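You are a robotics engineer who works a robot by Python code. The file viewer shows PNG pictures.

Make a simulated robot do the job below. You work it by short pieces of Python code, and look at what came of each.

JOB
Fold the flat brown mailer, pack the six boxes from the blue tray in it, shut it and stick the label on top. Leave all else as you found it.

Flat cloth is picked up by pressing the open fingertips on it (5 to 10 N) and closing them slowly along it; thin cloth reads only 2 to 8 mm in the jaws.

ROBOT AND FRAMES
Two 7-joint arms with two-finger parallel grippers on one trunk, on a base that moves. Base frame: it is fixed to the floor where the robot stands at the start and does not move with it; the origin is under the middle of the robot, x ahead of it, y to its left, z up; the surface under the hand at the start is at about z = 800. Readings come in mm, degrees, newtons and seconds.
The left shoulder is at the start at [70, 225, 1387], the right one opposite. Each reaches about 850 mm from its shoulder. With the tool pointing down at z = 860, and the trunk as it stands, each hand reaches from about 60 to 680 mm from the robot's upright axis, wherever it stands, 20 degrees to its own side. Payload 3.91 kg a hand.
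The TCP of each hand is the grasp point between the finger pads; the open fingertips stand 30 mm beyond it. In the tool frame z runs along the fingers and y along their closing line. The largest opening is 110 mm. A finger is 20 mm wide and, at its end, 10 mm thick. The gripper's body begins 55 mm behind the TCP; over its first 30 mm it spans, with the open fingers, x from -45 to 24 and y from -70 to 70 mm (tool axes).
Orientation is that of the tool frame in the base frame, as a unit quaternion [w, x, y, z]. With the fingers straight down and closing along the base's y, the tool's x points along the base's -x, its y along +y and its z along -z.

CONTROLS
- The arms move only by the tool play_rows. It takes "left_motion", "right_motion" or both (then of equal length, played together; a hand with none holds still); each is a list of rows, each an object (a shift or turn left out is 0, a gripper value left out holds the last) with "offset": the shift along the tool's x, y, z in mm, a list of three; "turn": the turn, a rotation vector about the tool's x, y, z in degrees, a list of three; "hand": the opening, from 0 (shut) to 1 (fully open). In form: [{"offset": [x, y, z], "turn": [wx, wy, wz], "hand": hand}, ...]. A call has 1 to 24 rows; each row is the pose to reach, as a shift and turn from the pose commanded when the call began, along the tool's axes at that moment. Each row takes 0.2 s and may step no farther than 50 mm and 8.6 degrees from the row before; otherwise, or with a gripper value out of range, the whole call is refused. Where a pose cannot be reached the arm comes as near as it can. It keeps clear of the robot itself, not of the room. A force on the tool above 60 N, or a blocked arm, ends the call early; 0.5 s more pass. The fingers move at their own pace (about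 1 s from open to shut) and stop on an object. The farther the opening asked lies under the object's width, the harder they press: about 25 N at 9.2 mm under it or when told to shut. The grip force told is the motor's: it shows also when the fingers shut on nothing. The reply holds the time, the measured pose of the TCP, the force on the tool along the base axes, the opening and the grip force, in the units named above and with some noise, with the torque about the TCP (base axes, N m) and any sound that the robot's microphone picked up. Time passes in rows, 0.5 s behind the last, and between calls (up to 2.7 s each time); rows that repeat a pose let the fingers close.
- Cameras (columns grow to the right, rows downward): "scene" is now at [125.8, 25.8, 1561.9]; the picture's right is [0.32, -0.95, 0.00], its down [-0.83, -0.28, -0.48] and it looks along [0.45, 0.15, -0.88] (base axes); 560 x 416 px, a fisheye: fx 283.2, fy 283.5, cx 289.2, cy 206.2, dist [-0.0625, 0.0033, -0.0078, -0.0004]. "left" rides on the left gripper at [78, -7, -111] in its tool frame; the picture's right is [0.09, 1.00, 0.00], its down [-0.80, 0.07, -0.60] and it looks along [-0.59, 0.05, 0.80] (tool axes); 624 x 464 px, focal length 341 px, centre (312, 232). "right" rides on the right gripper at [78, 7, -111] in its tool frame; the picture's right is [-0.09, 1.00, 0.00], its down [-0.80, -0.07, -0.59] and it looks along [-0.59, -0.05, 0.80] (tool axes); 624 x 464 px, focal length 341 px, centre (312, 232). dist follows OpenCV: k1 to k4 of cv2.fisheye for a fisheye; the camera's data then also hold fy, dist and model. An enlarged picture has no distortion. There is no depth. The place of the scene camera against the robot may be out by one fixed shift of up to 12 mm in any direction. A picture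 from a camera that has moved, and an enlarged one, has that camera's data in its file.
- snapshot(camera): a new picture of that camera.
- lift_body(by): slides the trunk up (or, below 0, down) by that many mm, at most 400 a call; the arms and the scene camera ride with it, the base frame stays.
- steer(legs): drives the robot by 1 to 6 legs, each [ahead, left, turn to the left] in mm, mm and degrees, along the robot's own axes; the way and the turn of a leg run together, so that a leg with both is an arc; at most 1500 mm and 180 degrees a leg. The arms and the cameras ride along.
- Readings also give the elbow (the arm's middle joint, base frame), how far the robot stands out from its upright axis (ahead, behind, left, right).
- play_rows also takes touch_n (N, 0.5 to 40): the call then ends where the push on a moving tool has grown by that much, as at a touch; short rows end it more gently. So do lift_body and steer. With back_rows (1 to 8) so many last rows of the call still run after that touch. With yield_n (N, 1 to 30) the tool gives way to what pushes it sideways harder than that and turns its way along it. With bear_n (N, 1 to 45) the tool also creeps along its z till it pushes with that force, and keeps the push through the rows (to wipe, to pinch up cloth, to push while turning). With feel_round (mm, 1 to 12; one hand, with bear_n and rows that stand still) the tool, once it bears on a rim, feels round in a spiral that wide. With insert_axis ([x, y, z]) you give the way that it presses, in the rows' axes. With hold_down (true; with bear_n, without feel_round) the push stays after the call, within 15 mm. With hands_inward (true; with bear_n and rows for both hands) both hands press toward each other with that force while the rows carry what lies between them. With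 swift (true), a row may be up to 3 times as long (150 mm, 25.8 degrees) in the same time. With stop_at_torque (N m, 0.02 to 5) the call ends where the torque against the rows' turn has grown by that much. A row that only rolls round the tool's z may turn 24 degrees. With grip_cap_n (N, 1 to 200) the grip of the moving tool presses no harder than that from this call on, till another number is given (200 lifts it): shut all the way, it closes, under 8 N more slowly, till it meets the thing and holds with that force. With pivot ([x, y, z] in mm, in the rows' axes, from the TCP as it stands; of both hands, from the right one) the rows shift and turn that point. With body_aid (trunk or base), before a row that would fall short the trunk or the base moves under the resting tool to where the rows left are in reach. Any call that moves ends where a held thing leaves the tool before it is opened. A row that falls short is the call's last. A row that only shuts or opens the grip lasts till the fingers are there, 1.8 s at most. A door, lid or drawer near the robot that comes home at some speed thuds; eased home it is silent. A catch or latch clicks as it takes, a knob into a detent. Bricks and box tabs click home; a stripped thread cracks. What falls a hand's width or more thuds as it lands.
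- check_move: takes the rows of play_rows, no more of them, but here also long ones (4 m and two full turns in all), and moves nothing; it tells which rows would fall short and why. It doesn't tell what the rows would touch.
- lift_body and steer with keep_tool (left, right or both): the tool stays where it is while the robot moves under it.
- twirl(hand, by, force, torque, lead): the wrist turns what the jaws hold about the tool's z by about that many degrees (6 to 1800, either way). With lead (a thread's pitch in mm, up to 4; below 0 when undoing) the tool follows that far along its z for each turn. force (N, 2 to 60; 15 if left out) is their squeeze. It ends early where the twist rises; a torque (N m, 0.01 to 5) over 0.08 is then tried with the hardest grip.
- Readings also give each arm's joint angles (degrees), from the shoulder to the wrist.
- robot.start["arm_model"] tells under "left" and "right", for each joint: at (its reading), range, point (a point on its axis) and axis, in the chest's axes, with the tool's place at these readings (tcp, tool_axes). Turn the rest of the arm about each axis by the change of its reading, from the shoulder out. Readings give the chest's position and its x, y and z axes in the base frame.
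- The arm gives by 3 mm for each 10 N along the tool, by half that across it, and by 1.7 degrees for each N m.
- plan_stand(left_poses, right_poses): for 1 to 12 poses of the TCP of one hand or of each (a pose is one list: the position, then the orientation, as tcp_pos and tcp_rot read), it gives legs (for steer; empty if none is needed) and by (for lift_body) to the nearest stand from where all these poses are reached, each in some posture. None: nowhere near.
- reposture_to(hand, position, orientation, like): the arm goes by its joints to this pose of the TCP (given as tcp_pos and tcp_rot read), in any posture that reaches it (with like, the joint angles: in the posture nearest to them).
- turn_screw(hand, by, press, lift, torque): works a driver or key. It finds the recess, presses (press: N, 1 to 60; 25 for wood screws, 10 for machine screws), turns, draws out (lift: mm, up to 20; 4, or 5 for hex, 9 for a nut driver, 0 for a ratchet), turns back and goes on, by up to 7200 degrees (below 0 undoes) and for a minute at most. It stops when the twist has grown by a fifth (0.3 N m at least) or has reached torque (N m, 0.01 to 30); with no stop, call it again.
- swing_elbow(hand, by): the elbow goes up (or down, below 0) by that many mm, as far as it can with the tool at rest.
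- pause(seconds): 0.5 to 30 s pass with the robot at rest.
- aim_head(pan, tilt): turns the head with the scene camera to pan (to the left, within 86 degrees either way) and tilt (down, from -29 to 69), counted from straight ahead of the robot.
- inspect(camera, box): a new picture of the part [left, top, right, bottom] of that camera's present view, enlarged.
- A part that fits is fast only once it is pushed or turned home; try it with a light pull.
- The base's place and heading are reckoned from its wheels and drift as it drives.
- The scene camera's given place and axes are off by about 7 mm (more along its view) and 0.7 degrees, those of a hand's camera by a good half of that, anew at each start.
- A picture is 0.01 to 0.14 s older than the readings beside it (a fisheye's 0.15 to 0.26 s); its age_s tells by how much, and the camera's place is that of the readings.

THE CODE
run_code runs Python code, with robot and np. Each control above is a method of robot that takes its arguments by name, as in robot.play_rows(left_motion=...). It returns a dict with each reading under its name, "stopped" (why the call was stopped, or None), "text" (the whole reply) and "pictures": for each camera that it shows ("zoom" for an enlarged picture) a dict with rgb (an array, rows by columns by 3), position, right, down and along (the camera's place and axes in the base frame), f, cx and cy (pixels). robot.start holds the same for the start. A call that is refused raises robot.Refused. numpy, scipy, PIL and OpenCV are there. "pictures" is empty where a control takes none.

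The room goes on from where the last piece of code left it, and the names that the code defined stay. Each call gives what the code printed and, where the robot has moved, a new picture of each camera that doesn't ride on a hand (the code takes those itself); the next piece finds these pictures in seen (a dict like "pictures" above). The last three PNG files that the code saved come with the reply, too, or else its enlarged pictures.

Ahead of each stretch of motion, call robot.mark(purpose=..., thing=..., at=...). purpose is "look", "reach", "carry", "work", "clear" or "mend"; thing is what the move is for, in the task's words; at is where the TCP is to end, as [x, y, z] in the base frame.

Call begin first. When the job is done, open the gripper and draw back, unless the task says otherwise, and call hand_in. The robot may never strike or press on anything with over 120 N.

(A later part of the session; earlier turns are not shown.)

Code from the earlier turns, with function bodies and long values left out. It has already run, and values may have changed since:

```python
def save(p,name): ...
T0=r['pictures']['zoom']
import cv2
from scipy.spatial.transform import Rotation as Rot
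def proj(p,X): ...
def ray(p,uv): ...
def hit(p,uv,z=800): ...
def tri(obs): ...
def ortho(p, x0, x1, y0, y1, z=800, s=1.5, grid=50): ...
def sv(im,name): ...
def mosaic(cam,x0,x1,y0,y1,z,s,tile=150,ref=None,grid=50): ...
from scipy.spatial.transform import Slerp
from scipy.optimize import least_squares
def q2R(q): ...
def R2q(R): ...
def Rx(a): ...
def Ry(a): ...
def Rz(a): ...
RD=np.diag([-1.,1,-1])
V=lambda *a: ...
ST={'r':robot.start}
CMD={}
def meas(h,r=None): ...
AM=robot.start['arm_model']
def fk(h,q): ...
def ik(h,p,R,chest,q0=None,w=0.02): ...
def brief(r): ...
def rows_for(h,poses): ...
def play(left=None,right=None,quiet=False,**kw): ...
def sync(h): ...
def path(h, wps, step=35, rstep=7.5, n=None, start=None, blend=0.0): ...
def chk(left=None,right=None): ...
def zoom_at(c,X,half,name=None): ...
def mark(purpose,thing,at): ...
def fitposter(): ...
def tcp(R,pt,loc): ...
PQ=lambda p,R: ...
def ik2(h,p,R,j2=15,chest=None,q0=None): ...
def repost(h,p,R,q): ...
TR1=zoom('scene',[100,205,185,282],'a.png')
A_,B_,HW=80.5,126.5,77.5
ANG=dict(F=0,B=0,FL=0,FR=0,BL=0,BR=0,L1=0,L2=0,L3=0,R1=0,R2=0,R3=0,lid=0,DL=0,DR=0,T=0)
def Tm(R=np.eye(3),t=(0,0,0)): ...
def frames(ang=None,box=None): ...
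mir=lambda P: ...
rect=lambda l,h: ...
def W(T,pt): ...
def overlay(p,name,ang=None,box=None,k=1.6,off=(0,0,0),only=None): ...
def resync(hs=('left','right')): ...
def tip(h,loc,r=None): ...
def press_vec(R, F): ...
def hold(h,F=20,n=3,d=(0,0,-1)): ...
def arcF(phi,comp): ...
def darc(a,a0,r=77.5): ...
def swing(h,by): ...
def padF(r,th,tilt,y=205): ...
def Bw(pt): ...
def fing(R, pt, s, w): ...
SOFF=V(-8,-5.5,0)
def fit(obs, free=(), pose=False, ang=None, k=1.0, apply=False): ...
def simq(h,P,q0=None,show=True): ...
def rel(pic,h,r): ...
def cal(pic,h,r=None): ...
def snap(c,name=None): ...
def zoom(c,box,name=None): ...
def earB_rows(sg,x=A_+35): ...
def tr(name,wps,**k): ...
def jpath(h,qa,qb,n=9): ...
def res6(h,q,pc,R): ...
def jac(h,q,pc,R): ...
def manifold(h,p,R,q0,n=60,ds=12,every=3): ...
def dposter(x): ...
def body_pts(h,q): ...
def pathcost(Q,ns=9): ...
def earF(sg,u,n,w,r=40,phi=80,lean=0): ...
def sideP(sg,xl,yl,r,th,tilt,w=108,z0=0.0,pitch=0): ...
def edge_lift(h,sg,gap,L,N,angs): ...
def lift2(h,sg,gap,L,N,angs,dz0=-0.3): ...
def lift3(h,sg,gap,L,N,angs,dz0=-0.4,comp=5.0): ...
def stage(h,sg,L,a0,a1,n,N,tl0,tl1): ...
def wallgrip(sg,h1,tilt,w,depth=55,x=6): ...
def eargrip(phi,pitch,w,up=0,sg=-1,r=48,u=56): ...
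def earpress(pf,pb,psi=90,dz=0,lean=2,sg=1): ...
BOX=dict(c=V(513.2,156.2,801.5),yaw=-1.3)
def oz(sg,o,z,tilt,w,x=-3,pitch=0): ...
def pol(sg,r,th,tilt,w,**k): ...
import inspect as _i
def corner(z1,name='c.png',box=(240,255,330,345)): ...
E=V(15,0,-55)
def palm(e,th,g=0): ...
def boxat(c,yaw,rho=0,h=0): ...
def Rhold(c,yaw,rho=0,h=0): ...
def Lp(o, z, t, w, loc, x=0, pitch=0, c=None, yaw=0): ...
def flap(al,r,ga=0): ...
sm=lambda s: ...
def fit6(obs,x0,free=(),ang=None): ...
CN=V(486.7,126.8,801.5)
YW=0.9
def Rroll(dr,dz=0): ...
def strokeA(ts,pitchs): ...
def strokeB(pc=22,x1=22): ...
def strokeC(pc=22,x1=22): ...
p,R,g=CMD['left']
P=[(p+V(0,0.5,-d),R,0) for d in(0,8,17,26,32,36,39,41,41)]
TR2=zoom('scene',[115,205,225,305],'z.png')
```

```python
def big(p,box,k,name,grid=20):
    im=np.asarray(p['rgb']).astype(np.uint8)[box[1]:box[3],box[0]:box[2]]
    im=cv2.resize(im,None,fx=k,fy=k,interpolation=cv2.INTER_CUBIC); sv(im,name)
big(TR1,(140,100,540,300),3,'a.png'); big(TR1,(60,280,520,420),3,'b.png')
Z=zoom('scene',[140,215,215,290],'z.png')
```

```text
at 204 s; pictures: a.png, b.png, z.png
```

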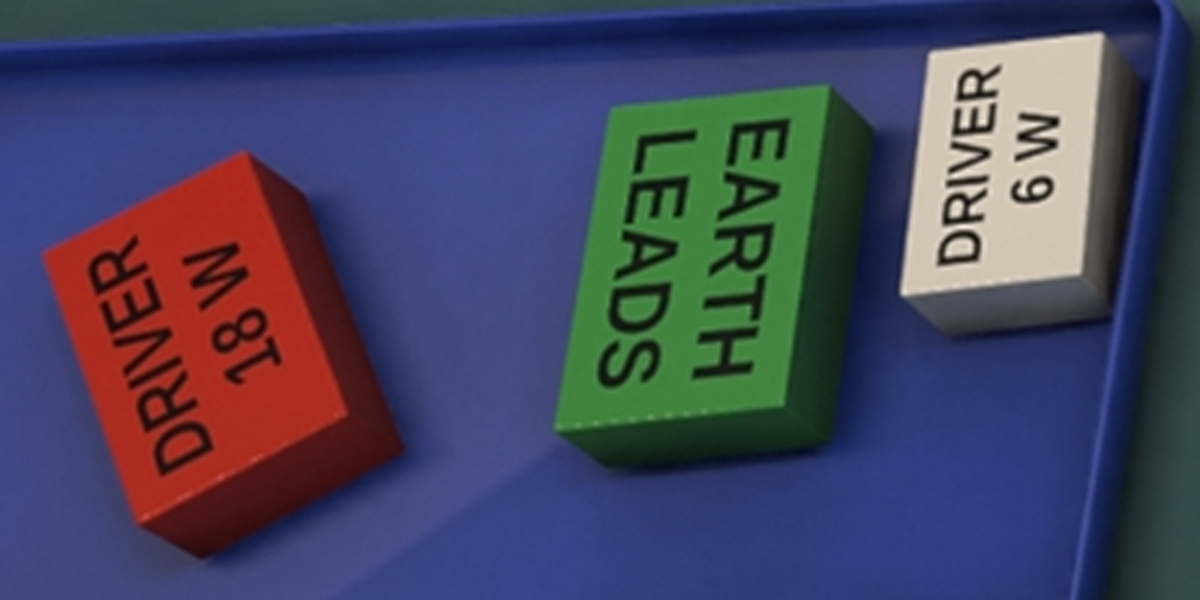

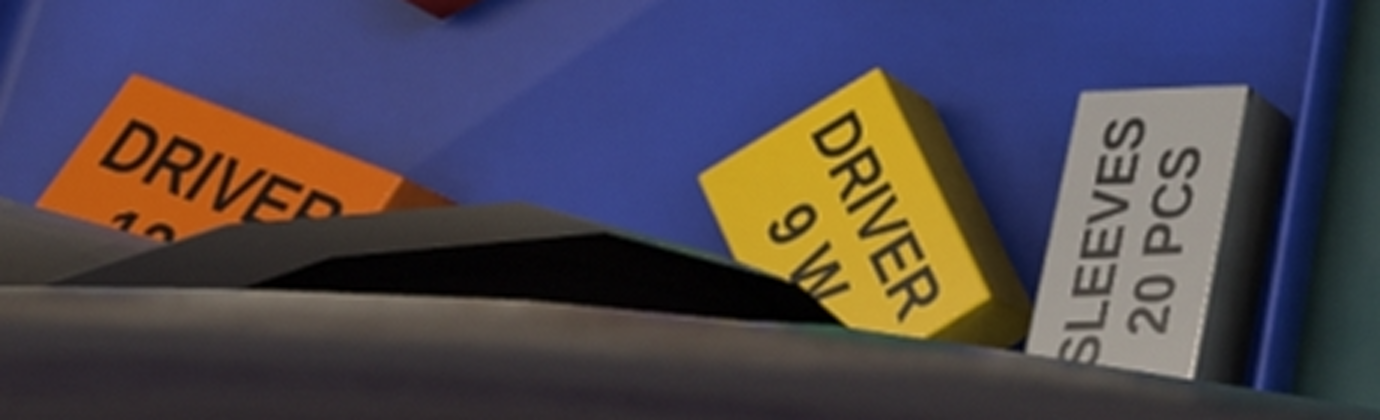

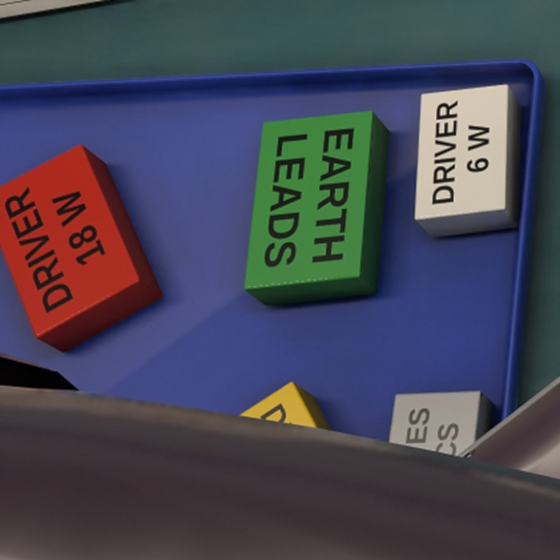

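```python
ZF=803.0
def bcorn(x,s):  # x=(cx,cy,yaw,L,W,H); s=(+-1 along L, +-1 along W, 0/1 top)
    return V(x[0],x[1],ZF)+Rz(x[2])@V(s[0]*x[3]/2,s[1]*x[4]/2,s[2]*x[5])
def bfit(obs,x0,prior=None):
    def f(x):
        out=[]
        for p,s,uv in obs:
            sc=p['position'][2]>1250 and 'hand' not in p
            X=bcorn(x,s)+(SOFF if sc else 0); d=np.linalg.norm(X-p['position'])
            out+=list((proj(p,X)-np.array(uv))*d/p['f']*(0.6 if sc else 1))
        return np.r_[out,0.02*(x-np.array(x0))]
    s=least_squares(f,x0); print(np.round(s.x,1),'res',np.round(np.abs(s.fun[:-6]).max(),1)); return s.x
A3=lambda u,v:(140+(u+.5)/3-.5,100+(v+.5)/3-.5); B3=lambda u,v:(60+(u+.5)/3-.5,280+(v+.5)/3-.5)
# +L = up in the picture, +W = left in the picture
OB={}
OB['red']=[(TR1,(1,1,1),A3(43,253)),(TR1,(1,-1,1),A3(246,151)),(TR1,(-1,-1,1),A3(347,411)),(TR1,(-1,1,1),A3(139,524)),(TR1,(-1,1,0),A3(203,560)),(TR1,(-1,-1,0),A3(404,452)),(TR1,(1,-1,0),A3(305,193))]
OB['green']=[(TR1,(1,1,1),A3(611,107)),(TR1,(1,-1,1),A3(831,85)),(TR1,(-1,-1,1),A3(783,405)),(TR1,(-1,1,1),A3(555,431)),(TR1,(-1,1,0),A3(606,467)),(TR1,(-1,-1,0),A3(829,443)),(TR1,(1,-1,0),A3(875,128)),
 (Z,(1,1,1),(263,122)),(Z,(1,-1,1),(373,112)),(Z,(-1,-1,1),(360,277)),(Z,(-1,1,1),(245,290)),(Z,(-1,-1,0),(376,294))]
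OB['white']=[(TR1,(1,1,1),A3(929,52)),(TR1,(1,-1,1),A3(1104,32)),(TR1,(-1,-1,1),A3(1082,274)),(TR1,(-1,1,1),A3(901,296)),(TR1,(-1,1,0),A3(947,337)),
 (Z,(1,1,1),(421,94)),(Z,(1,-1,1),(508,84)),(Z,(-1,-1,1),(505,208)),(Z,(-1,1,1),(415,220)),(Z,(-1,1,0),(431,237))]
OB['yellow']=[(TR1,(1,1,1),B3(698,177)),(TR1,(1,-1,1),B3(877,68)),(TR1,(-1,-1,1),B3(990,298)),(TR1,(1,-1,0),B3(930,103)),(Z,(1,-1,1),(293,382))]
OB['grey']=[(TR1,(1,1,1),B3(1080,92)),(TR1,(1,-1,1),B3(1248,85)),(TR1,(1,-1,0),B3(1292,120)),(Z,(1,1,1),(396,394)),(Z,(1,-1,1),(480,391))]
OB['orange']=[(TR1,(1,-1,1),B3(134,73)),(TR1,(-1,-1,1),B3(402,177)),(TR1,(-1,-1,0),B3(456,203))]
IT={}
for n,x0 in dict(red=(250,720,50,70,50,30),green=(300,600,25,75,50,30),white=(340,540,25,60,40,25),yellow=(190,580,55,60,45,25),grey=(190,520,25,75,40,25),orange=(130,730,95,65,45,25)).items():
    print(n,end=' '); IT[n]=bfit(OB[n],x0)
for uv in[(108,118),(531,98),(40,315),(489,405)]: print(hit(TR1,uv,818)-SOFF)
```

```text
red [245.2 646.9  52.7  76.1  44.8  23.1] res 0.4
green [297.4 552.8  25.2  78.7  49.   22.5] res 0.5
white [339.2 498.9  26.1  61.   39.4  23.8] res 0.4
yellow [189.2 503.9  55.1  60.5  39.4  22.9] res 0.6
grey [206.  444.8  20.8  69.2  34.9  24.1] res 0.4
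orange [144.6 636.2  89.4  68.7  52.8  18.9] res 0.1
[283.1 760.9 818. ]
[391.5 489.5 818. ]
[152.2 707.7 818. ]
[194.3 405.3 818. ]
at 204 s; pictures: none, as the robot has not moved
```

```python
PO2=zoom('scene',[65,90,215,225],'p.png'); PO3=zoom('scene',[75,135,145,205],'p2.png'); PO4=zoom('scene',[125,100,205,180],'p3.png')
```

```text
at 204 s; pictures: p.png, p2.png, p3.png
```

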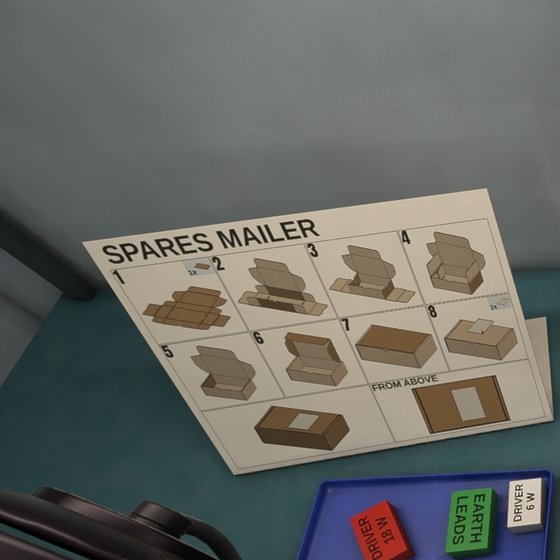

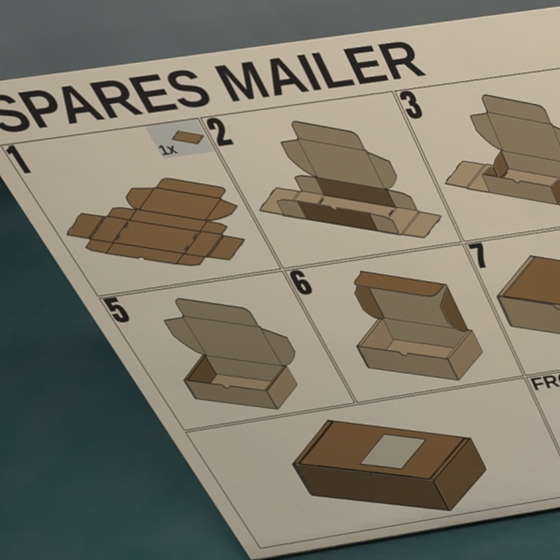

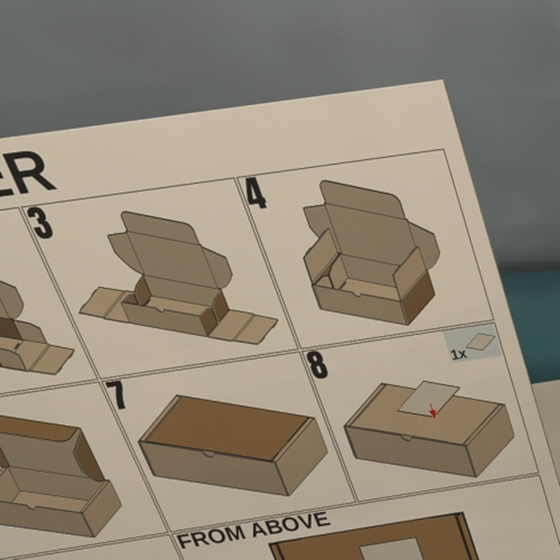

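```python
ch0=np.array(ST['r']['chest position']); qA=np.array(ST['r']['left_joint angles'],float)
print(np.round(fk('left',qA)[2]+ch0))
def allsol(h,p,R,chest,j2s=(0,15,30,45,60,80),seeds=None):
    out=[]
    for sd in seeds:
        for j2 in j2s:
            q,e,er,pts=ik2(h,p,R,j2=j2,chest=chest,q0=sd)
            if e<1 and er<1 and not any(np.abs(q-o[0]).max()<8 for o in out): out.append((q,pts))
    return out
seedsL=[qA,V(0,20,30,110,0,-80,0) if False else np.array([0,20,30,110,0,-80,0.]),np.array([70,40,110,90,40,0,-140.])]
for dz in(0,110):
    print('dz',dz)
    for n in IT:
        x=IT[n]; yaw=x[2] if n!='orange' else x[2]-90
        R=Rz(yaw)@RD; p=V(x[0],x[1],838)
        s=allsol('left',p,R,ch0+V(0,0,dz),j2s=(15,45),seeds=seedsL)
        print(n,[ (np.round(q).astype(int).tolist(),np.round(pts[3]).astype(int).tolist()) for q,pts in s])
```

```text
[[  91.  308. 1318.]
 [  91.  378. 1318.]
 [  86.  384. 1228.]
 [  90.  386. 1017.]
 [ 339.  246. 1010.]
 [ 414.  248. 1013.]
 [ 437.  248.  963.]]
dz 0
red [([-13, 6, 35, 99, 82, -102, -63], [42, 419, 1024]), ([86, 15, 133, 105, 49, -13, -153], [376, 470, 1286]), ([102, 33, 145, 107, 28, -4, -168], [336, 550, 1356])]
green [([-17, 6, 14, 106, 82, -100, -69], [24, 417, 1027]), ([95, 2, 144, 112, 37, -13, -170], [391, 400, 1326])]
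white [([-14, 11, 1, 105, 82, -101, -54], [41, 434, 1027]), ([95, -12, 145, 112, 37, -12, -155], [388, 328, 1328])]
yellow [([-28, -19, 26, 122, 82, -86, -58], [-25, 288, 1056]), ([85, -4, 145, 126, 43, -34, -145], [389, 370, 1274])]
grey [([-38, -20, 10, 127, 65, -80, -64], [-67, 279, 1083])]
orange [([-18, -6, 50, 107, 82, -100, -132], [12, 361, 1028])]
dz 110
red [([-22, 15, 42, 81, -59, -60, 70], [-2, 469, 1157]), ([-33, 45, 12, 82, -55, -32, 106], [-6, 594, 1242]), ([67, 15, 141, 84, 43, -18, -139], [350, 468, 1303])]
green [([-22, 15, 25, 88, -55, -63, 58], [1, 464, 1154]), ([-23, 45, -4, 88, -55, -40, 93], [29, 590, 1223]), ([73, 0, 145, 92, 35, -18, -156], [374, 389, 1327])]
white [([-17, 15, 15, 88, -52, -66, 65], [26, 461, 1146]), ([-9, 45, -18, 87, -57, -43, 104], [76, 586, 1211]), ([75, -10, 145, 91, 33, -15, -144], [375, 337, 1337])]
yellow [([-45, 15, 19, 104, -43, -54, 89], [-99, 462, 1211]), ([-46, 45, -2, 104, -38, -41, 119], [-48, 590, 1266]), ([65, -11, 145, 105, 35, -37, -122], [353, 334, 1286])]
grey [([-44, 15, 8, 107, -33, -59, 55], [-96, 459, 1206]), ([-38, 45, -13, 107, -37, -48, 91], [-26, 587, 1246])]
orange [([-41, 15, 41, 89, -57, -46, 21], [-85, 469, 1202]), ([-56, 45, 16, 92, -43, -25, 51], [-70, 595, 1295]), ([37, -5, 114, 89, 58, -52, -170], [265, 368, 1182])]
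at 204 s; pictures: none, as the robot has not moved
```

```python
def pose(p,R): return [float(v) for v in p]+R2q(R)
picks={n:(V(x[0],x[1],838),Rz(x[2] if n!='orange' else x[2]-90)@RD) for n,x in IT.items()}
places=[(CN+V(dx,dy,38),Rz(YW)@Ry(-8)@RD) for dx in(-30,35) for dy in(-68,0,68)]
r_=robot.plan_stand(left_poses=[pose(*v) for v in picks.values()]+[pose(*v) for v in places]); print(r_['text'])
print(np.round(AM['left']['axis'],2)); print(np.round(AM['left']['point'])); print(AM['left']['at'],AM['left']['tcp'])
```

```text
legs: [[75.0, -75.0, 0.0]]
by: 0.0
[[ 0.  -1.  -0. ]
 [ 1.  -0.   0.1]
 [-0.1 -0.1  1. ]
 [ 0.5 -0.9  0. ]
 [-0.1 -0.1  1. ]
 [ 0.4 -0.9  0. ]
 [-0.  -0.   1. ]]
[[  66.  154.    1.]
 [  66.  224.    1.]
 [  80.  230.  -88.]
 [ 129.  256. -291.]
 [ 377.  397. -272.]
 [ 443.  430. -261.]
 [ 444.  430. -316.]]
[8.7, 4.36, 29.32, 88.06, -3.31, -97.67, -26.33] [444.2, 430.6, -451.4]
at 204 s; pictures: scene
```

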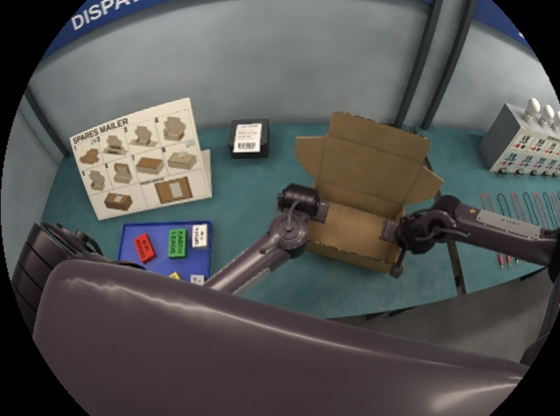

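```python
CN2=V(448,188,801.5)
def moved(ps,s,dz):
    p,R,g=ps; Q=Rz(-YW*s); return (CN+(CN2-CN)*s+Q@(p-CN)+V(0,0,dz),Q@R,g)
L0=(CMD['left'][0]+V(0,0.5,14),CMD['left'][1],0); R0=(CMD['right'][0]+V(0,0,1.5),CMD['right'][1],0)
PL=[(CMD['left'][0]+V(0,0,8),L0[1],0)]; PR=[R0]
for i in range(0,8):
    s=sm(i/7); dz=4*np.sin(np.pi*min(1,(i+0.5)/7.5))
    PL.append(moved(L0,s,dz)); PR.append(moved(R0,s,dz))
for g in(0.2,0.36,0.36):
    PL.append(PL[-1][:2]+(g,)); PR.append(PR[-1][:2]+(g,))
chk(left=PL,right=PR); simq('left',PL[::4]); simq('right',PR[::4])
ch1=ch0+V(0,0,110)
for dx in(-30,35):
    for dy in(-68,68):
        s=allsol('left',CN2+V(dx,dy,38),Ry(-8)@RD,ch1,j2s=(10,30),seeds=[qA,np.array([0,20,10,80,-50,-50,60.])])
        print(dx,dy,[ (np.round(q).astype(int).tolist(),np.round(pts[3]).astype(int).tolist()) for q,pts in s])
```

```text
every row is in reach
1 [495. 251. 834.] [ -4.   3. -28.  96.  30. -66.  -1.] 0.0 [  88.  383. 1017.]
2 [480. 275. 844.] [ -8.   4. -25. 102.  28. -68.  -2.] 0.0 [  66.  393. 1018.]
3 [458. 313. 840.] [-16.   3. -16. 107.  21. -66.  -4.] 0.0 [  30.  390. 1024.]
1 [497.   1. 839.] [  76.   37. -119.   98.  -40.  -36.  143.] 0.0 [ 332. -237. 1247.]
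2 [481.  25. 843.] [  75.   34. -117.  100.  -44.  -39.  148.] 0.0 [ 338. -225. 1241.]
3 [456.  62. 839.] [  72.   29. -115.  101.  -49.  -44.  155.] 0.0 [ 347. -199. 1225.]
-30 -68 [([29, 7, -68, 65, -46, -59, 107], [243, 394, 1169])]
-30 68 [([-4, 10, -28, 85, -9, -70, 37], [89, 421, 1130]), ([32, 29, -75, 80, -49, -47, 115], [243, 506, 1202])]
35 -68 [([35, 0, -65, 49, -44, -53, 100], [273, 361, 1188])]
35 68 [([10, 10, -30, 71, -25, -67, 53], [162, 420, 1139]), ([42, 23, -79, 66, -51, -38, 114], [285, 476, 1220])]
at 204 s; pictures: scene
```

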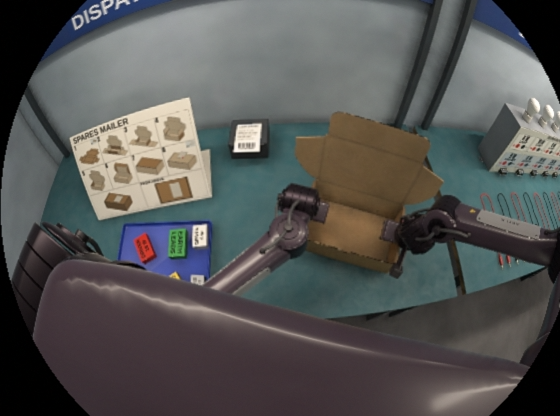

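```python
mark('carry','mailer',PL[-1][0])
r=play(left=PL,right=PR,grip_cap_n=12)
print(r['left_gripper_width'],r['right_gripper_width'])
if r['stopped'] is None and r['left_gripper_width']>30 and r['right_gripper_width']>30:
    mark('clear','mailer',PL[-1][0]+V(0,0,120))
    r=robot.lift_body(by=120); ST['r']=r; brief(r); print(r['chest position'])
    for h in('left','right'): CMD[h][0],CMD[h][1]=meas(h)
a=snap('left','l.png'); b=snap('right','r.png'); S=zoom('scene',[225,110,425,310],'z.png')
```

```text
t=206.8 stopped=None
 l p=[459.6 311.2 841. ] dp=[ 1.8 -1.3  1.1] dR=[0.  0.4 0. ] F=[0.4, -0.5, 2.3] T=[0.02, 0.16, 0.03] w=39.4 g=0.1 q=[-16, 3, -17, 108, 22, -66, -6] el=[31, 389, 1024]
 r p=[457.9  61.4 840. ] dp=[ 1.7 -1.   0.8] dR=[0.3 0.4 0.2] F=[2.1, -3.2, 6.8] T=[0.15, 0.32, 0.11] w=40.0 g=0.2 q=[70, 31, -112, 102, -50, -45, 153] el=[346, -207, 1218]
  > left_mean force: [0.76, -0.85, 2.67]
  > right_mean force: [1.57, -2.95, 6.2]
  > left joints allow a turn about the tool's z of: [330.0, -30.0]
  > right joints allow a turn about the tool's z of: [200.0, -350.0]
39.4 40.0
t=208.8 stopped=None
 l p=[458.7 312.5 959.4] dp=[  0.9  -0.  119.5] dR=[-0.1  0.2 -0.1] F=[0.4, -0.9, 0.7] T=[-0.02, 0.0, 0.02] w=39.4 g=0.0 q=[-16, 3, -17, 108, 22, -66, -6] el=[27, 392, 1144]
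 r p=[456.2  62.8 957.2] dp=[  0.    0.4 118. ] dR=[-0.  -0.1  0.1] F=[0.4, -0.1, 0.5] T=[0.01, 0.03, 0.03] w=40.0 g=0.0 q=[70, 30, -113, 102, -49, -46, 153] el=[341, -202, 1337]
[29.8, 155.1, 1435.6]
at 209 s; pictures: scene, l.png, r.png, z.png
```

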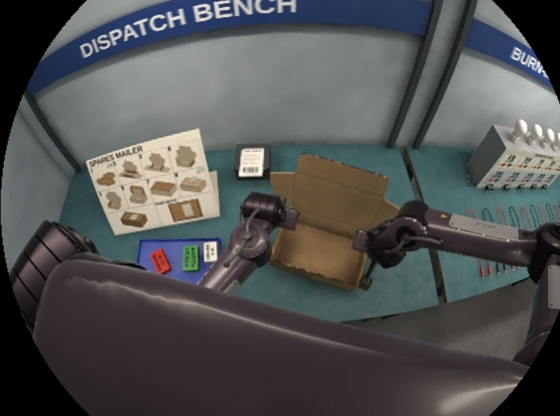

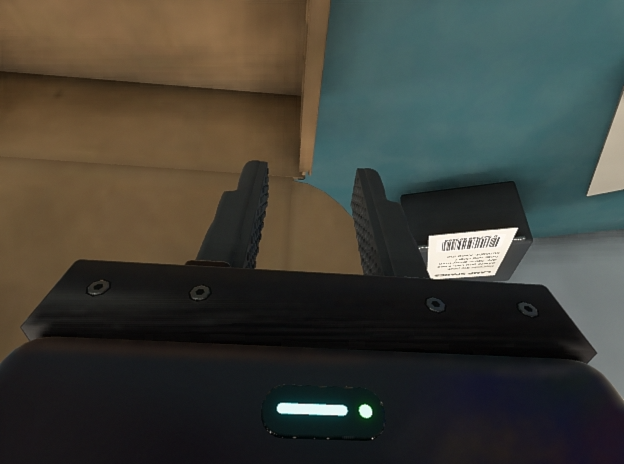

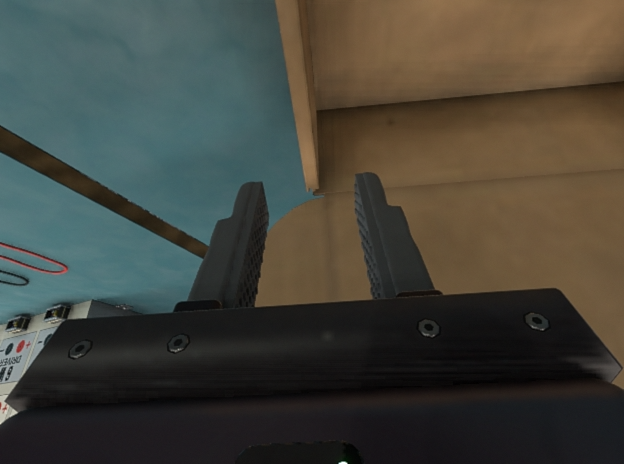

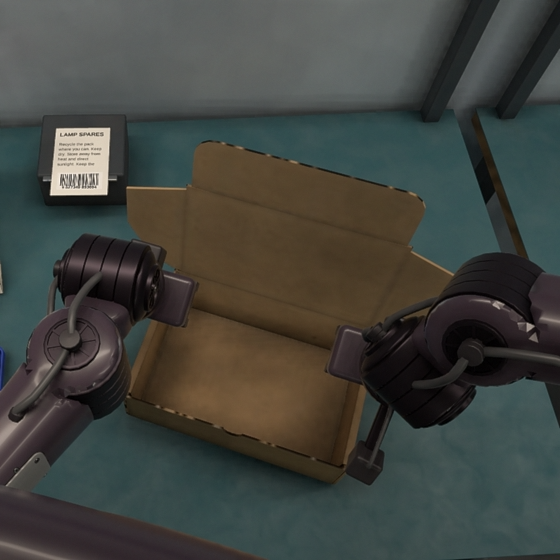

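```python
BOX.update({'c':CN2.copy(),'yaw':0.0}); ANG.update({'B':86,'F':90})
LB2=zoom('left',[390,170,550,290],'lb2.png'); LB3=zoom('scene',[225,135,285,195],'lb3.png')
overlay(S,'o.png',off=SOFF,k=1.8)
aL,bR=a,b
```

```text
at 209 s; pictures: lb2.png, lb3.png, o.png
```

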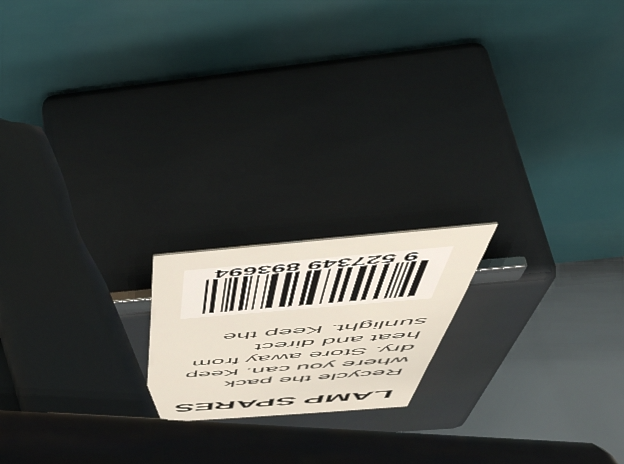

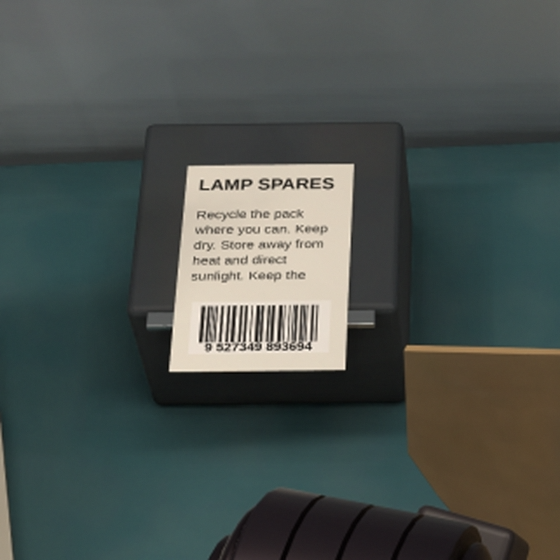

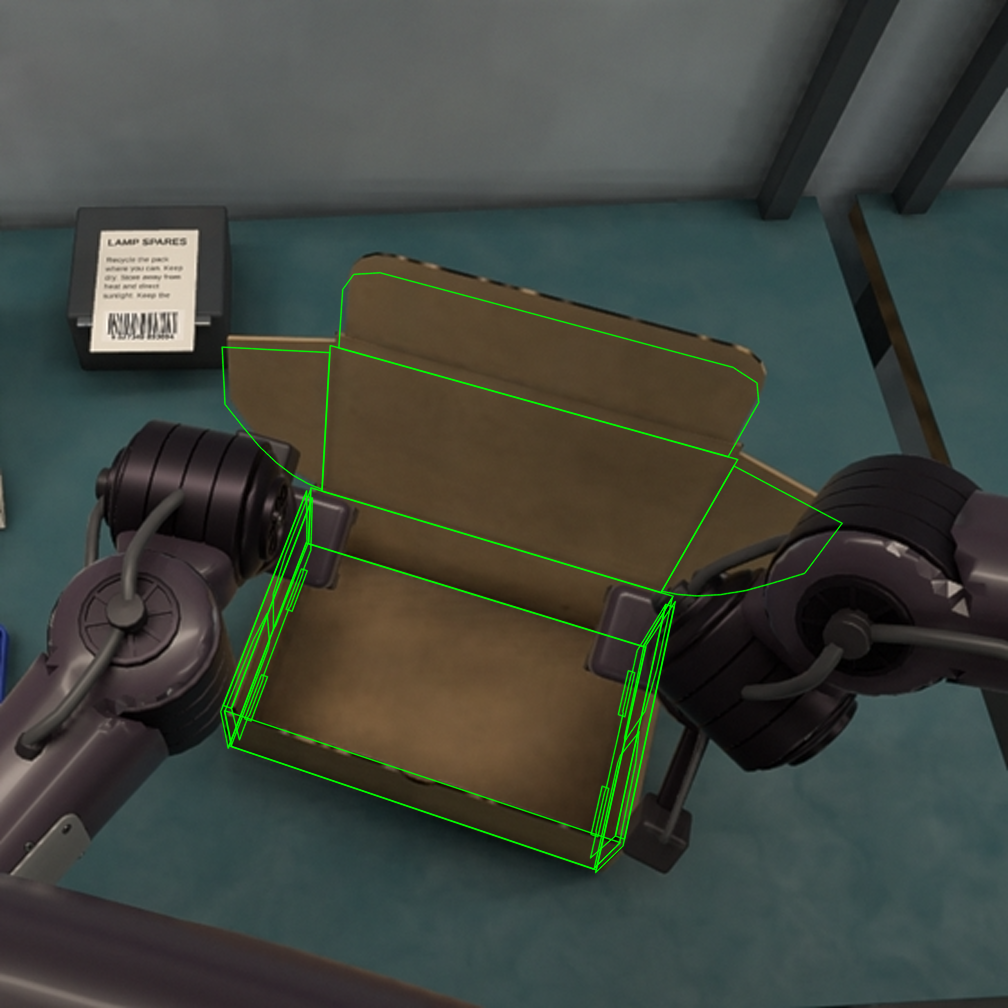

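```python
obs=[(S,'base',(-A_-1.5,B_+1.5,-1.5),(128,415)),(S,'base',(-A_-1.5,-B_-1.5,-1.5),(331,485)),(S,'lid',(157.5,116.7,0),(187,187)),(S,'DL',(67.5,-127.5,0),(127,188)),(S,'lid',(157.5,-116.7,0),(411,249)),
(aL,'base',(A_-1.5,B_-7.5,1.5),(301,96)),(bR,'base',(A_-1.5,-B_+7.5,1.5),(317,110)),(aL,'B',(HW,116.7,1.5),(294,178)),(bR,'B',(HW,-116.7,1.5),(325,194))]
a_,b_=fit(obs,free=('B','lid'),pose=True,apply=True)
def sh(p): 
    q=dict(p); q['position']=np.array(p['position'])-SOFF; return q
LAB=[tri([(LB2,u),(sh(LB3),v)]) if len(_i.signature(tri).parameters)==1 else tri(LB2,u,sh(LB3),v) for u,v in[((498,223),(169,371)),((153,254),(346,370)),((407,406),(188,165)),((160,421),(355,164))]]
print(LAB)
```

```text
{'B': np.float64(82.9), 'lid': np.float64(2.4)} [449.  186.  801.5] yaw -0.20 res mm [-1.2 -0.9  2.5 -0.3  0.4 -0.4  0.4 -0.1  1.7  1.1  1.3 -0.8  1.3 -0.8
 -0.7  0.1  1.5 -0.3]
[(array([592.2, 503.7, 872.4]), [array([-2.5,  0.6]), array([-1.1,  0.4])]), (array([616.9, 432. , 873. ]), [array([-2.2,  0.1]), array([-1.2,  0. ])]), (array([698.3, 541.2, 873.2]), [array([-3.1,  0.4]), array([-1.9,  0.4])]), (array([722.4, 471.9, 873.6]), [array([-10.8,   0.2]), array([-7.1,  0.1])])]
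at 209 s; pictures: none, as the robot has not moved
```

```python
LABC=np.array([l[0] for l in LAB])
ch1=np.array(ST['r']['chest position']); PC=12
def G(x,y,yaw,z=0,w=60,pc=None,zf=ZF):
    pc=PC if pc is None else pc
    R=Rz(yaw)@Ry(-pc)@RD; pt=V(x,y,zf+5+10*np.sin(np.radians(pc))+10+z)
    return (pt-R@V(0,0,20),R,w/110)
sB=np.array([-25,30,20,90,-50,-50,80.])
for n in IT:
    x=IT[n]
    for yaw in([x[2]] if n!='orange' else [x[2],x[2]-90]):
      for z in(0,110):
        p,R,g=G(x[0],x[1],yaw,z)
        s=allsol('left',p,R,ch1,j2s=(20,35,50),seeds=[sB])
        print(n,round(yaw),z,[ (np.round(q).astype(int).tolist(),np.round(pts[3]).astype(int).tolist()) for q,pts in s])
for dx,dy,z in[(38,-66,0),(38,-66,110),(-35,66,0),(-35,66,110)]:
    p,R,g=G(449+dx,186+dy,0,z); s=allsol('left',p,R,ch1,j2s=(10,25),seeds=[sB])
    print(dx,dy,z,[ (np.round(q).astype(int).tolist(),np.round(pts[3]).astype(int).tolist()) for q,pts in s])
```

```text
red 53 0 [([-37, 20, 28, 90, -35, -46, 71], [-57, 490, 1202]), ([-42, 35, 16, 90, -34, -39, 90], [-51, 555, 1242]), ([-44, 50, 4, 91, -30, -32, 107], [-22, 609, 1283])]
red 53 110 [([-41, 20, 42, 108, -64, -53, 93], [-73, 494, 1216]), ([-51, 35, 34, 109, -57, -44, 106], [-80, 560, 1272]), ([-61, 50, 30, 110, -48, -36, 118], [-59, 615, 1332])]
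green 25 0 [([-35, 20, 15, 96, -31, -48, 52], [-47, 487, 1195]), ([-36, 35, 4, 96, -31, -43, 70], [-31, 552, 1226]), ([-33, 50, -9, 96, -28, -37, 86], [5, 606, 1262])]
green 25 110 [([-37, 20, 29, 114, -63, -57, 76], [-59, 491, 1204]), ([-43, 35, 22, 115, -57, -49, 88], [-55, 557, 1246]), ([-48, 50, 16, 116, -50, -43, 99], [-31, 612, 1295])]
white 26 0 [([-28, 20, 5, 96, -24, -55, 54], [-20, 483, 1179]), ([-26, 35, -6, 96, -29, -50, 76], [5, 549, 1206]), ([-19, 50, -24, 95, -30, -44, 95], [50, 603, 1242])]
white 26 110 [([-29, 20, 18, 114, -62, -65, 83], [-24, 487, 1183]), ([-30, 35, 10, 114, -61, -58, 98], [-10, 554, 1216]), ([-29, 50, 0, 115, -57, -51, 111], [19, 609, 1258])]
yellow 55 0 [([-53, 20, 4, 107, -6, -49, 74], [-117, 483, 1250]), ([-52, 35, -5, 107, -7, -48, 92], [-88, 549, 1270]), ([-48, 50, -17, 107, -7, -47, 110], [-38, 605, 1290])]
yellow 55 110 [([-64, 16, 18, 129, -25, -58, 84], [-154, 465, 1293])]
grey 21 0 [([-52, 20, -2, 109, -4, -45, 42], [-115, 481, 1247]), ([-50, 35, -12, 109, -2, -45, 58], [-81, 547, 1261]), ([-43, 50, -26, 109, 0, -45, 75], [-26, 603, 1277])]
grey 21 110 [([-64, 14, 10, 131, -17, -56, 45], [-157, 453, 1290]), ([-64, 60, -4, 131, -11, -52, 89], [-30, 638, 1352])]
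orange 89 0 [([-51, 20, 25, 97, -29, -46, 110], [-110, 489, 1247]), ([-56, 35, 16, 97, -28, -41, 128], [-94, 555, 1284]), ([-58, 50, 5, 97, -24, -36, 144], [-57, 609, 1318])]
orange 89 110 [([-60, 20, 41, 116, -56, -50, 131], [-137, 494, 1285])]
orange -1 0 [([-52, 20, 34, 90, -43, -24, 21], [-114, 492, 1252]), ([-60, 35, 21, 91, -32, -16, 37], [-104, 557, 1299]), ([-64, 45, 13, 92, -24, -12, 46], [-82, 595, 1327])]
orange -1 110 [([-64, 20, 47, 110, -58, -25, 37], [-148, 493, 1302])]
38 -66 0 [([34, 2, -69, 53, -37, -53, 98], [269, 372, 1191])]
38 -66 110 [([49, 7, -76, 70, -69, -50, 137], [324, 397, 1242])]
-35 66 0 [([-8, 10, -31, 86, 4, -64, 29], [73, 421, 1139]), ([8, 25, -50, 85, -27, -60, 77], [149, 492, 1163])]
-35 66 110 [([-11, 10, -32, 106, 24, -81, 10], [59, 423, 1141]), ([12, 25, -40, 100, -72, -70, 114], [168, 494, 1168])]
at 209 s; pictures: none, as the robot has not moved
```

```python
def jpath(h,q1,chest=None,n=8):
    chest=np.array(ST['r']['chest position']) if chest is None else chest
    q0=np.array(ST['r'][h+'_joint angles'],float)
    for s in np.linspace(0,1,n+1):
        a,B,pts=fk(h,q0+(q1-q0)*s); a=a+chest
        print('%.2f'%s,'tip',np.round(a+B@V(0,0,30)),'z',np.round(B[:,2],2),'cam',np.round(a+B@V(78,0,-111)),'el',np.round(pts[3]+chest),'poster',int(dposter(a)))
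x=IT['green']; pg=G(x[0]-8,x[1]-8,x[2],95,w=68)
q1,e,er,_=ik2('left',pg[0],pg[1],j2=28,q0=sB); print(q1,e); jpath('left',q1)
```

```text
[-42.8  28.   22.3 114.3 -52.7 -52.   78.8] 8.6382667326847e-06
0.00 tip [471. 310. 935.] z [ 0.4 -0.  -0.9] cam [ 340.  311. 1029.] el [  30.  389. 1143.] poster 261
0.12 tip [458. 346. 921.] z [ 0.4  0.  -0.9] cam [ 328.  338. 1016.] el [  14.  407. 1148.] poster 227
0.25 tip [442. 380. 910.] z [ 0.4  0.1 -0.9] cam [ 314.  364. 1006.] el [  -1.  425. 1155.] poster 198
0.38 tip [423. 412. 902.] z [ 0.4  0.1 -0.9] cam [ 297.  390. 1000.] el [ -16.  443. 1164.] poster 176
0.50 tip [402. 442. 896.] z [ 0.4  0.1 -0.9] cam [279. 415. 997.] el [ -29.  460. 1175.] poster 163
0.62 tip [378. 470. 894.] z [ 0.3  0.1 -0.9] cam [259. 438. 999.] el [ -41.  477. 1187.] poster 163
0.75 tip [351. 496. 895.] z [ 0.3  0.1 -0.9] cam [ 239.  460. 1004.] el [ -52.  494. 1201.] poster 171
0.88 tip [322. 521. 898.] z [ 0.2  0.1 -1. ] cam [ 217.  481. 1014.] el [ -60.  510. 1216.] poster 182
1.00 tip [291. 546. 905.] z [ 0.2  0.1 -1. ] cam [ 196.  501. 1027.] el [ -68.  526. 1232.] poster 197
at 209 s; pictures: none, as the robot has not moved
```

```python
mark('reach','green box',pg[0])
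r=repost('left',pg[0],pg[1],q1)
a=snap('left','l.png')
def boverlay(p,name,k=1.6,items=None):
    im=cv2.resize(np.asarray(p['rgb']).astype(np.uint8),None,fx=k,fy=k,interpolation=cv2.INTER_CUBIC)
    off=SOFF if p['position'][2]>1300 else 0
    for n,x in (items or IT).items():
        for zz in(1,0):
            X=np.array([bcorn(x,(s,t,zz)) for s,t in((1,1),(1,-1),(-1,-1),(-1,1))])+off
            if ((X-p['position'])@p['along']).min()<20: continue
            uv=(proj(p,X)+0.5)*k-0.5
            cv2.polylines(im,[np.int32(np.round(uv*8))],True,(0,255,255) if zz else (255,0,255),1,cv2.LINE_AA,3)
    sv(im,name)
boverlay(a,'o.png')
```

```text
t=211.7 stopped=None
 l p=[286.9 542.8 934.1] dp=[ 1.3 -0.2 -0.5] dR=[ 0.  -0.1  0. ] F=[0.7, 0.1, 0.0] T=[-0.01, 0.03, 0.02] w=39.4 g=0.0 q=[-43, 28, 22, 115, -52, -52, 78] el=[-73, 526, 1233]
 r p=[455.2  64.  958.3] dp=[-1.   1.2  1.1] dR=[-0.1  0.  -0. ] F=[0.1, -0.3, 0.0] T=[0.0, -0.02, 0.01] w=40.0 g=0.0 q=[70, 30, -113, 102, -49, -46, 153] el=[342, -203, 1335]
at 212 s; pictures: scene, l.png, o.png
```

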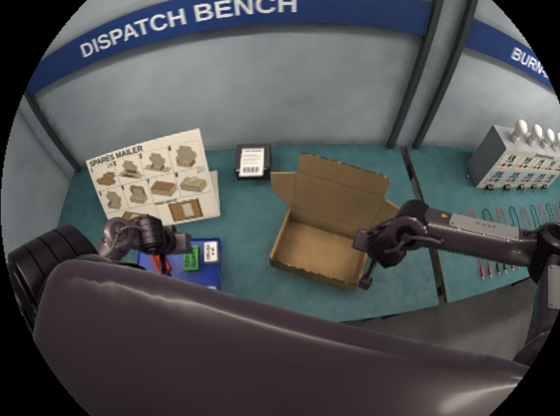

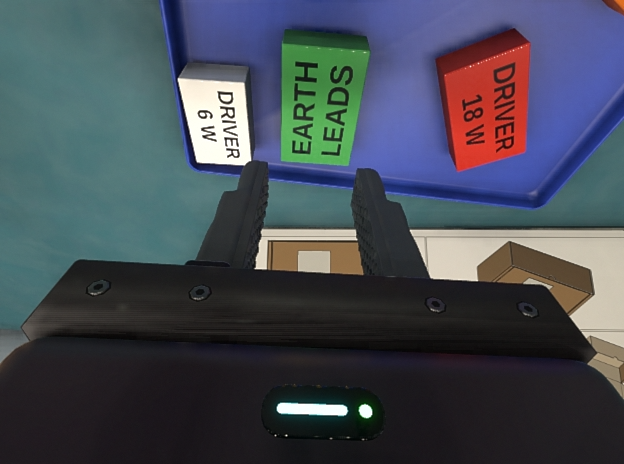

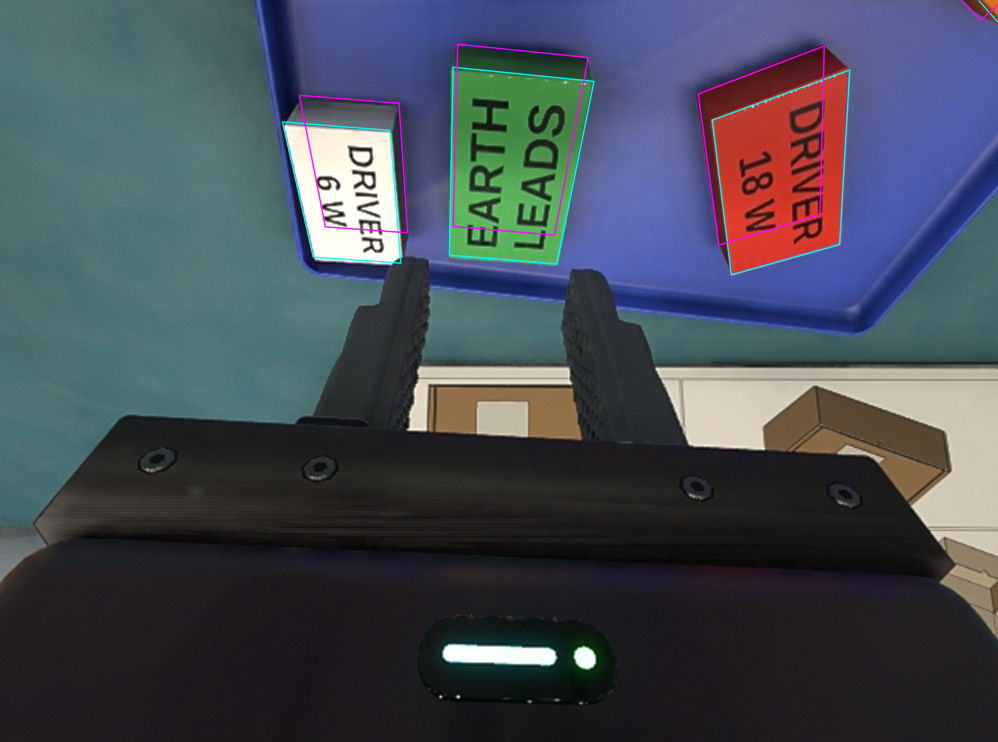

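```python
ZW=zoom('left',[150,40,290,200],'zw.png'); ZS=zoom('scene',[190,228,240,278],'zs.png')
def pickpath(n,yaw=None,wi=None,pc=None,op=12,sq=7,dy=0,dx=0):
    x=IT[n]; yaw=x[2] if yaw is None else yaw; wi=x[4] if wi is None else wi
    c=V(x[0],x[1],0)+Rz(yaw)@V(dx,dy,0)
    g=G(c[0],c[1],yaw,0,wi+op,pc); up=G(c[0],c[1],yaw,36,wi+op,pc)
    P=path('left',[up],step=28); P=[(p,R,g[2]) for p,R,_ in P]
    P+=[G(c[0],c[1],yaw,z,wi+op,pc) for z in(18,5,0)]
    P+=[(g[0],g[1],(wi-sq)/110)]
    return P
P=pickpath('green')
Rw=(V(425,-110,985),Rz(0)@Rx(12)@Ry(-15)@RD,40/110)
PRr=path('right',[Rw],n=len(P))
print(len(P)); chk(left=P,right=PRr); simq('right',PRr[-1:])
```

```text
7
every row is in reach
1 [ 425. -110.  985.] [  73.   71. -114.  112.  -34.  -17.  122.] 0.0 [ 204. -347. 1396.]
at 212 s; pictures: scene, zw.png, zs.png
```

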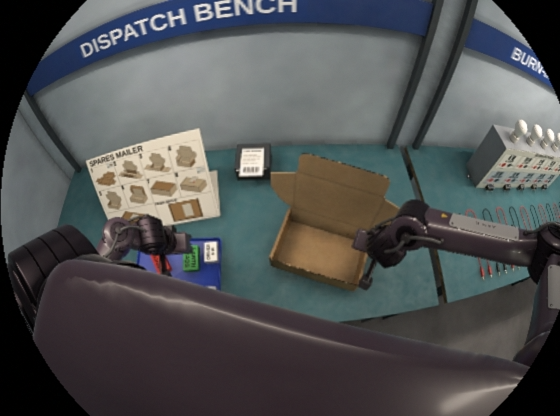

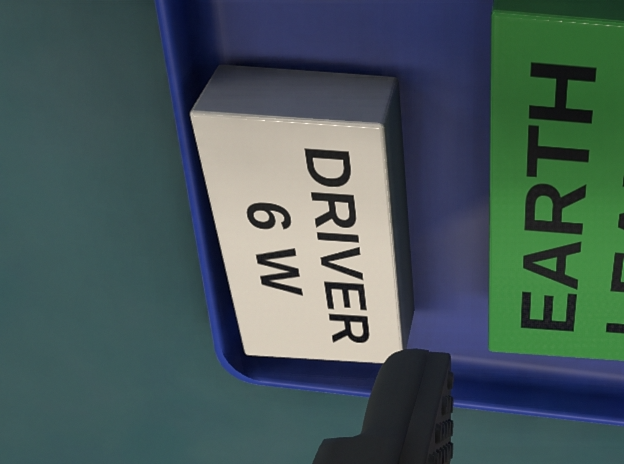

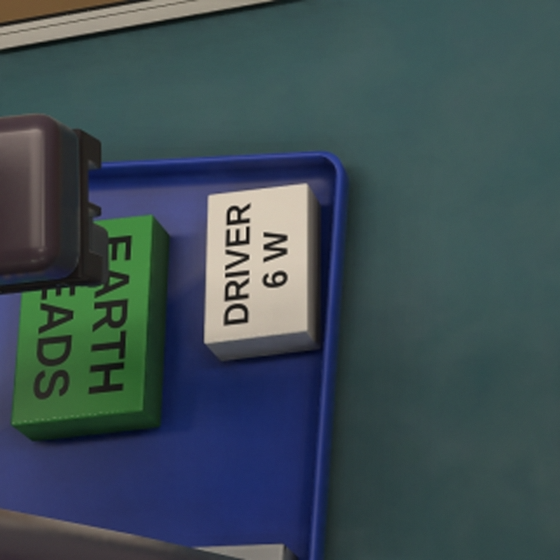

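```python
mark('reach','green box',P[-1][0])
r=play(left=P,right=PRr,grip_cap_n=200)
SL={'green':(36.5,-70),'yellow':(-36,-70),'white':(45.5,-10),'grey':(-26,-10),'red':(38,57),'orange':(-31,57)}
def slot(n,z=0,w=40,pc=None,dx=0,yaw=0,dy=0):
    c=Bw((SL[n][0]+dx,SL[n][1]+dy,0)); return G(c[0],c[1],BOX['yaw']+yaw,z+0.5,w,pc)
def carrypath(n,pc=None,wi=None,op=9,H=102,yaw=0,step=42,dy=0):
    p,R,g=CMD['left']; wi=IT[n][4] if wi is None else wi; w=g*110
    a=slot(n,H,w,pc,dx=-6,yaw=yaw,dy=dy); d=a[0]-p; d[2]=0; d/=np.linalg.norm(d)
    P=[(p+V(0,0,12),R,g)]
    P+=path('left',[(p+V(0,0,42),R,g),(p+V(0,0,H)+d*70,Slerp([0,1],Rot.from_matrix([R,a[1]]))(0.12).as_matrix(),g),(a[0]-d*12,a[1],g),slot(n,55,w,pc,dx=-2,yaw=yaw,dy=dy),slot(n,22,w,pc,yaw=yaw,dy=dy)],step=step,blend=0.5,start=P[-1])
    P+=[slot(n,7,w,pc,yaw=yaw,dy=dy),slot(n,0,w,pc,yaw=yaw,dy=dy),slot(n,0,wi+op,pc,yaw=yaw,dy=dy)]
    return P
Pc=carrypath('green'); print(len(Pc)); chk(left=Pc); simq('left',Pc[::2])
for p,R,g in Pc: print(np.round(p),end='')
a=snap('left','l.png')
```

```text
t=214.5 stopped=None
 l p=[294.2 551.1 840.2] dp=[0.6 0.1 0.6] dR=[ 0.   0.1 -0.1] F=[1.7, -0.9, 3.8] T=[0.0, 0.02, 0.02] w=48.7 g=15.8 q=[-36, 30, 8, 96, -31, -45, 63] el=[-43, 532, 1214]
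 r p=[ 425.7 -111.5  985.8] dp=[ 0.7 -1.5  0.8] dR=[-0.1 -0.   0.2] F=[0.3, -0.5, 0.1] T=[0.02, -0.01, 0.0] w=40.0 g=0.0 q=[79, 70, -121, 113, -32, -17, 122] el=[209, -345, 1407]
  > left joints allow a turn about the tool's z of: [290.0, -110.0]
  > right joints allow a turn about the tool's z of: [50.0, -300.0]
19
every row is in reach
1 [294. 551. 852.] [-36.  29.  10.  98. -33. -46.  65.] 0.0 [ -44.  529. 1217.]
2 [308. 517. 914.] [-37.  27.  15. 111. -46. -55.  73.] 0.0 [ -50.  517. 1213.]
3 [334. 453. 942.] [-31.  21.  10. 116. -52. -66.  76.] 0.0 [ -31.  491. 1188.]
4 [365. 380. 942.] [-22.  22.  -5. 114. -46. -73.  76.] 0.0 [   9.  488. 1171.]
5 [395. 307. 942.] [-11.  20. -19. 108. -41. -78.  77.] 0.0 [  60.  474. 1154.]
6 [426. 234. 942.] [  0.  15. -31.  99. -38. -81.  77.] 0.0 [ 115.  445. 1145.]
7 [456. 161. 942.] [ 11.   8. -39.  88. -35. -81.  76.] 0.0 [ 169.  405. 1147.]
8 [478. 118. 901.] [ 20.   3. -49.  71. -28. -72.  75.] 0.0 [ 210.  379. 1160.]
9 [481. 116. 847.] [ 23.   1. -54.  58. -21. -62.  73.] 0.0 [ 224.  365. 1166.]
10 [481. 116. 840.] [ 24.   0. -55.  56. -21. -61.  72.] 0.0 [ 226.  362. 1167.]
[294. 551. 852.][297. 543. 887.][308. 517. 914.][320. 488. 937.][334. 453. 942.][350. 417. 942.][365. 380. 942.][380. 343. 942.][395. 307. 942.][411. 270. 942.][426. 234. 942.][441. 197. 942.][456. 161. 942.][470. 130. 935.][478. 118. 901.][481. 116. 862.][481. 116. 847.][481. 116. 840.][481. 116. 840.]
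at 215 s; pictures: scene, l.png
```

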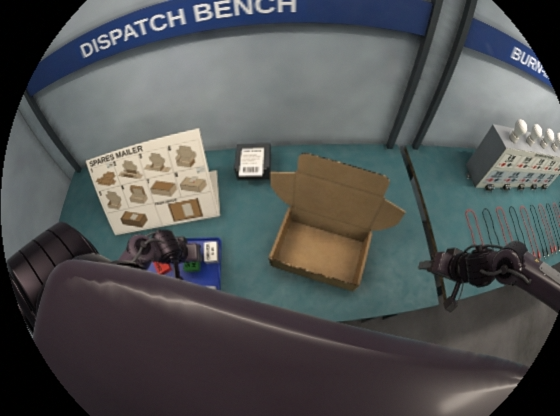

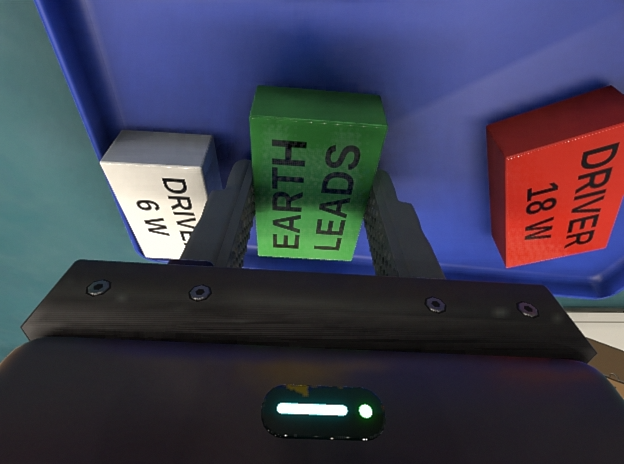

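```python
WP=a
mark('carry','green box',Pc[-1][0])
r=play(left=Pc)
a=snap('left','l.png')
# tray rim beside the white box
print(tri([(ZW,(228,368)),(sh(ZS),(338,158))]))
```

```text
t=219.8 stopped=None
 l p=[480.1 114.6 840.5] dp=[-1.  -1.3  0.4] dR=[-0.2  0.1  0.1] F=[-0.4, 0.7, -0.2] T=[-0.01, -0.02, -0.03] w=57.5 g=0.1 q=[23, 1, -56, 57, -21, -61, 74] el=[224, 371, 1164]
 r p=[ 425.9 -112.   985.6] dp=[ 0.9 -2.   0.6] dR=[-0.1 -0.   0.2] F=[0.7, 0.4, 0.0] T=[0.0, 0.0, 0.01] w=40.0 g=0.0 q=[79, 70, -121, 113, -32, -17, 122] el=[209, -345, 1407]
  > left joints allow a turn about the tool's z of: [340.0, -70.0]
(array([393.4, 492.9, 814.4]), [array([-1.5, -2.6]), array([-1. , -1.6])])
at 220 s; pictures: scene, l.png
```

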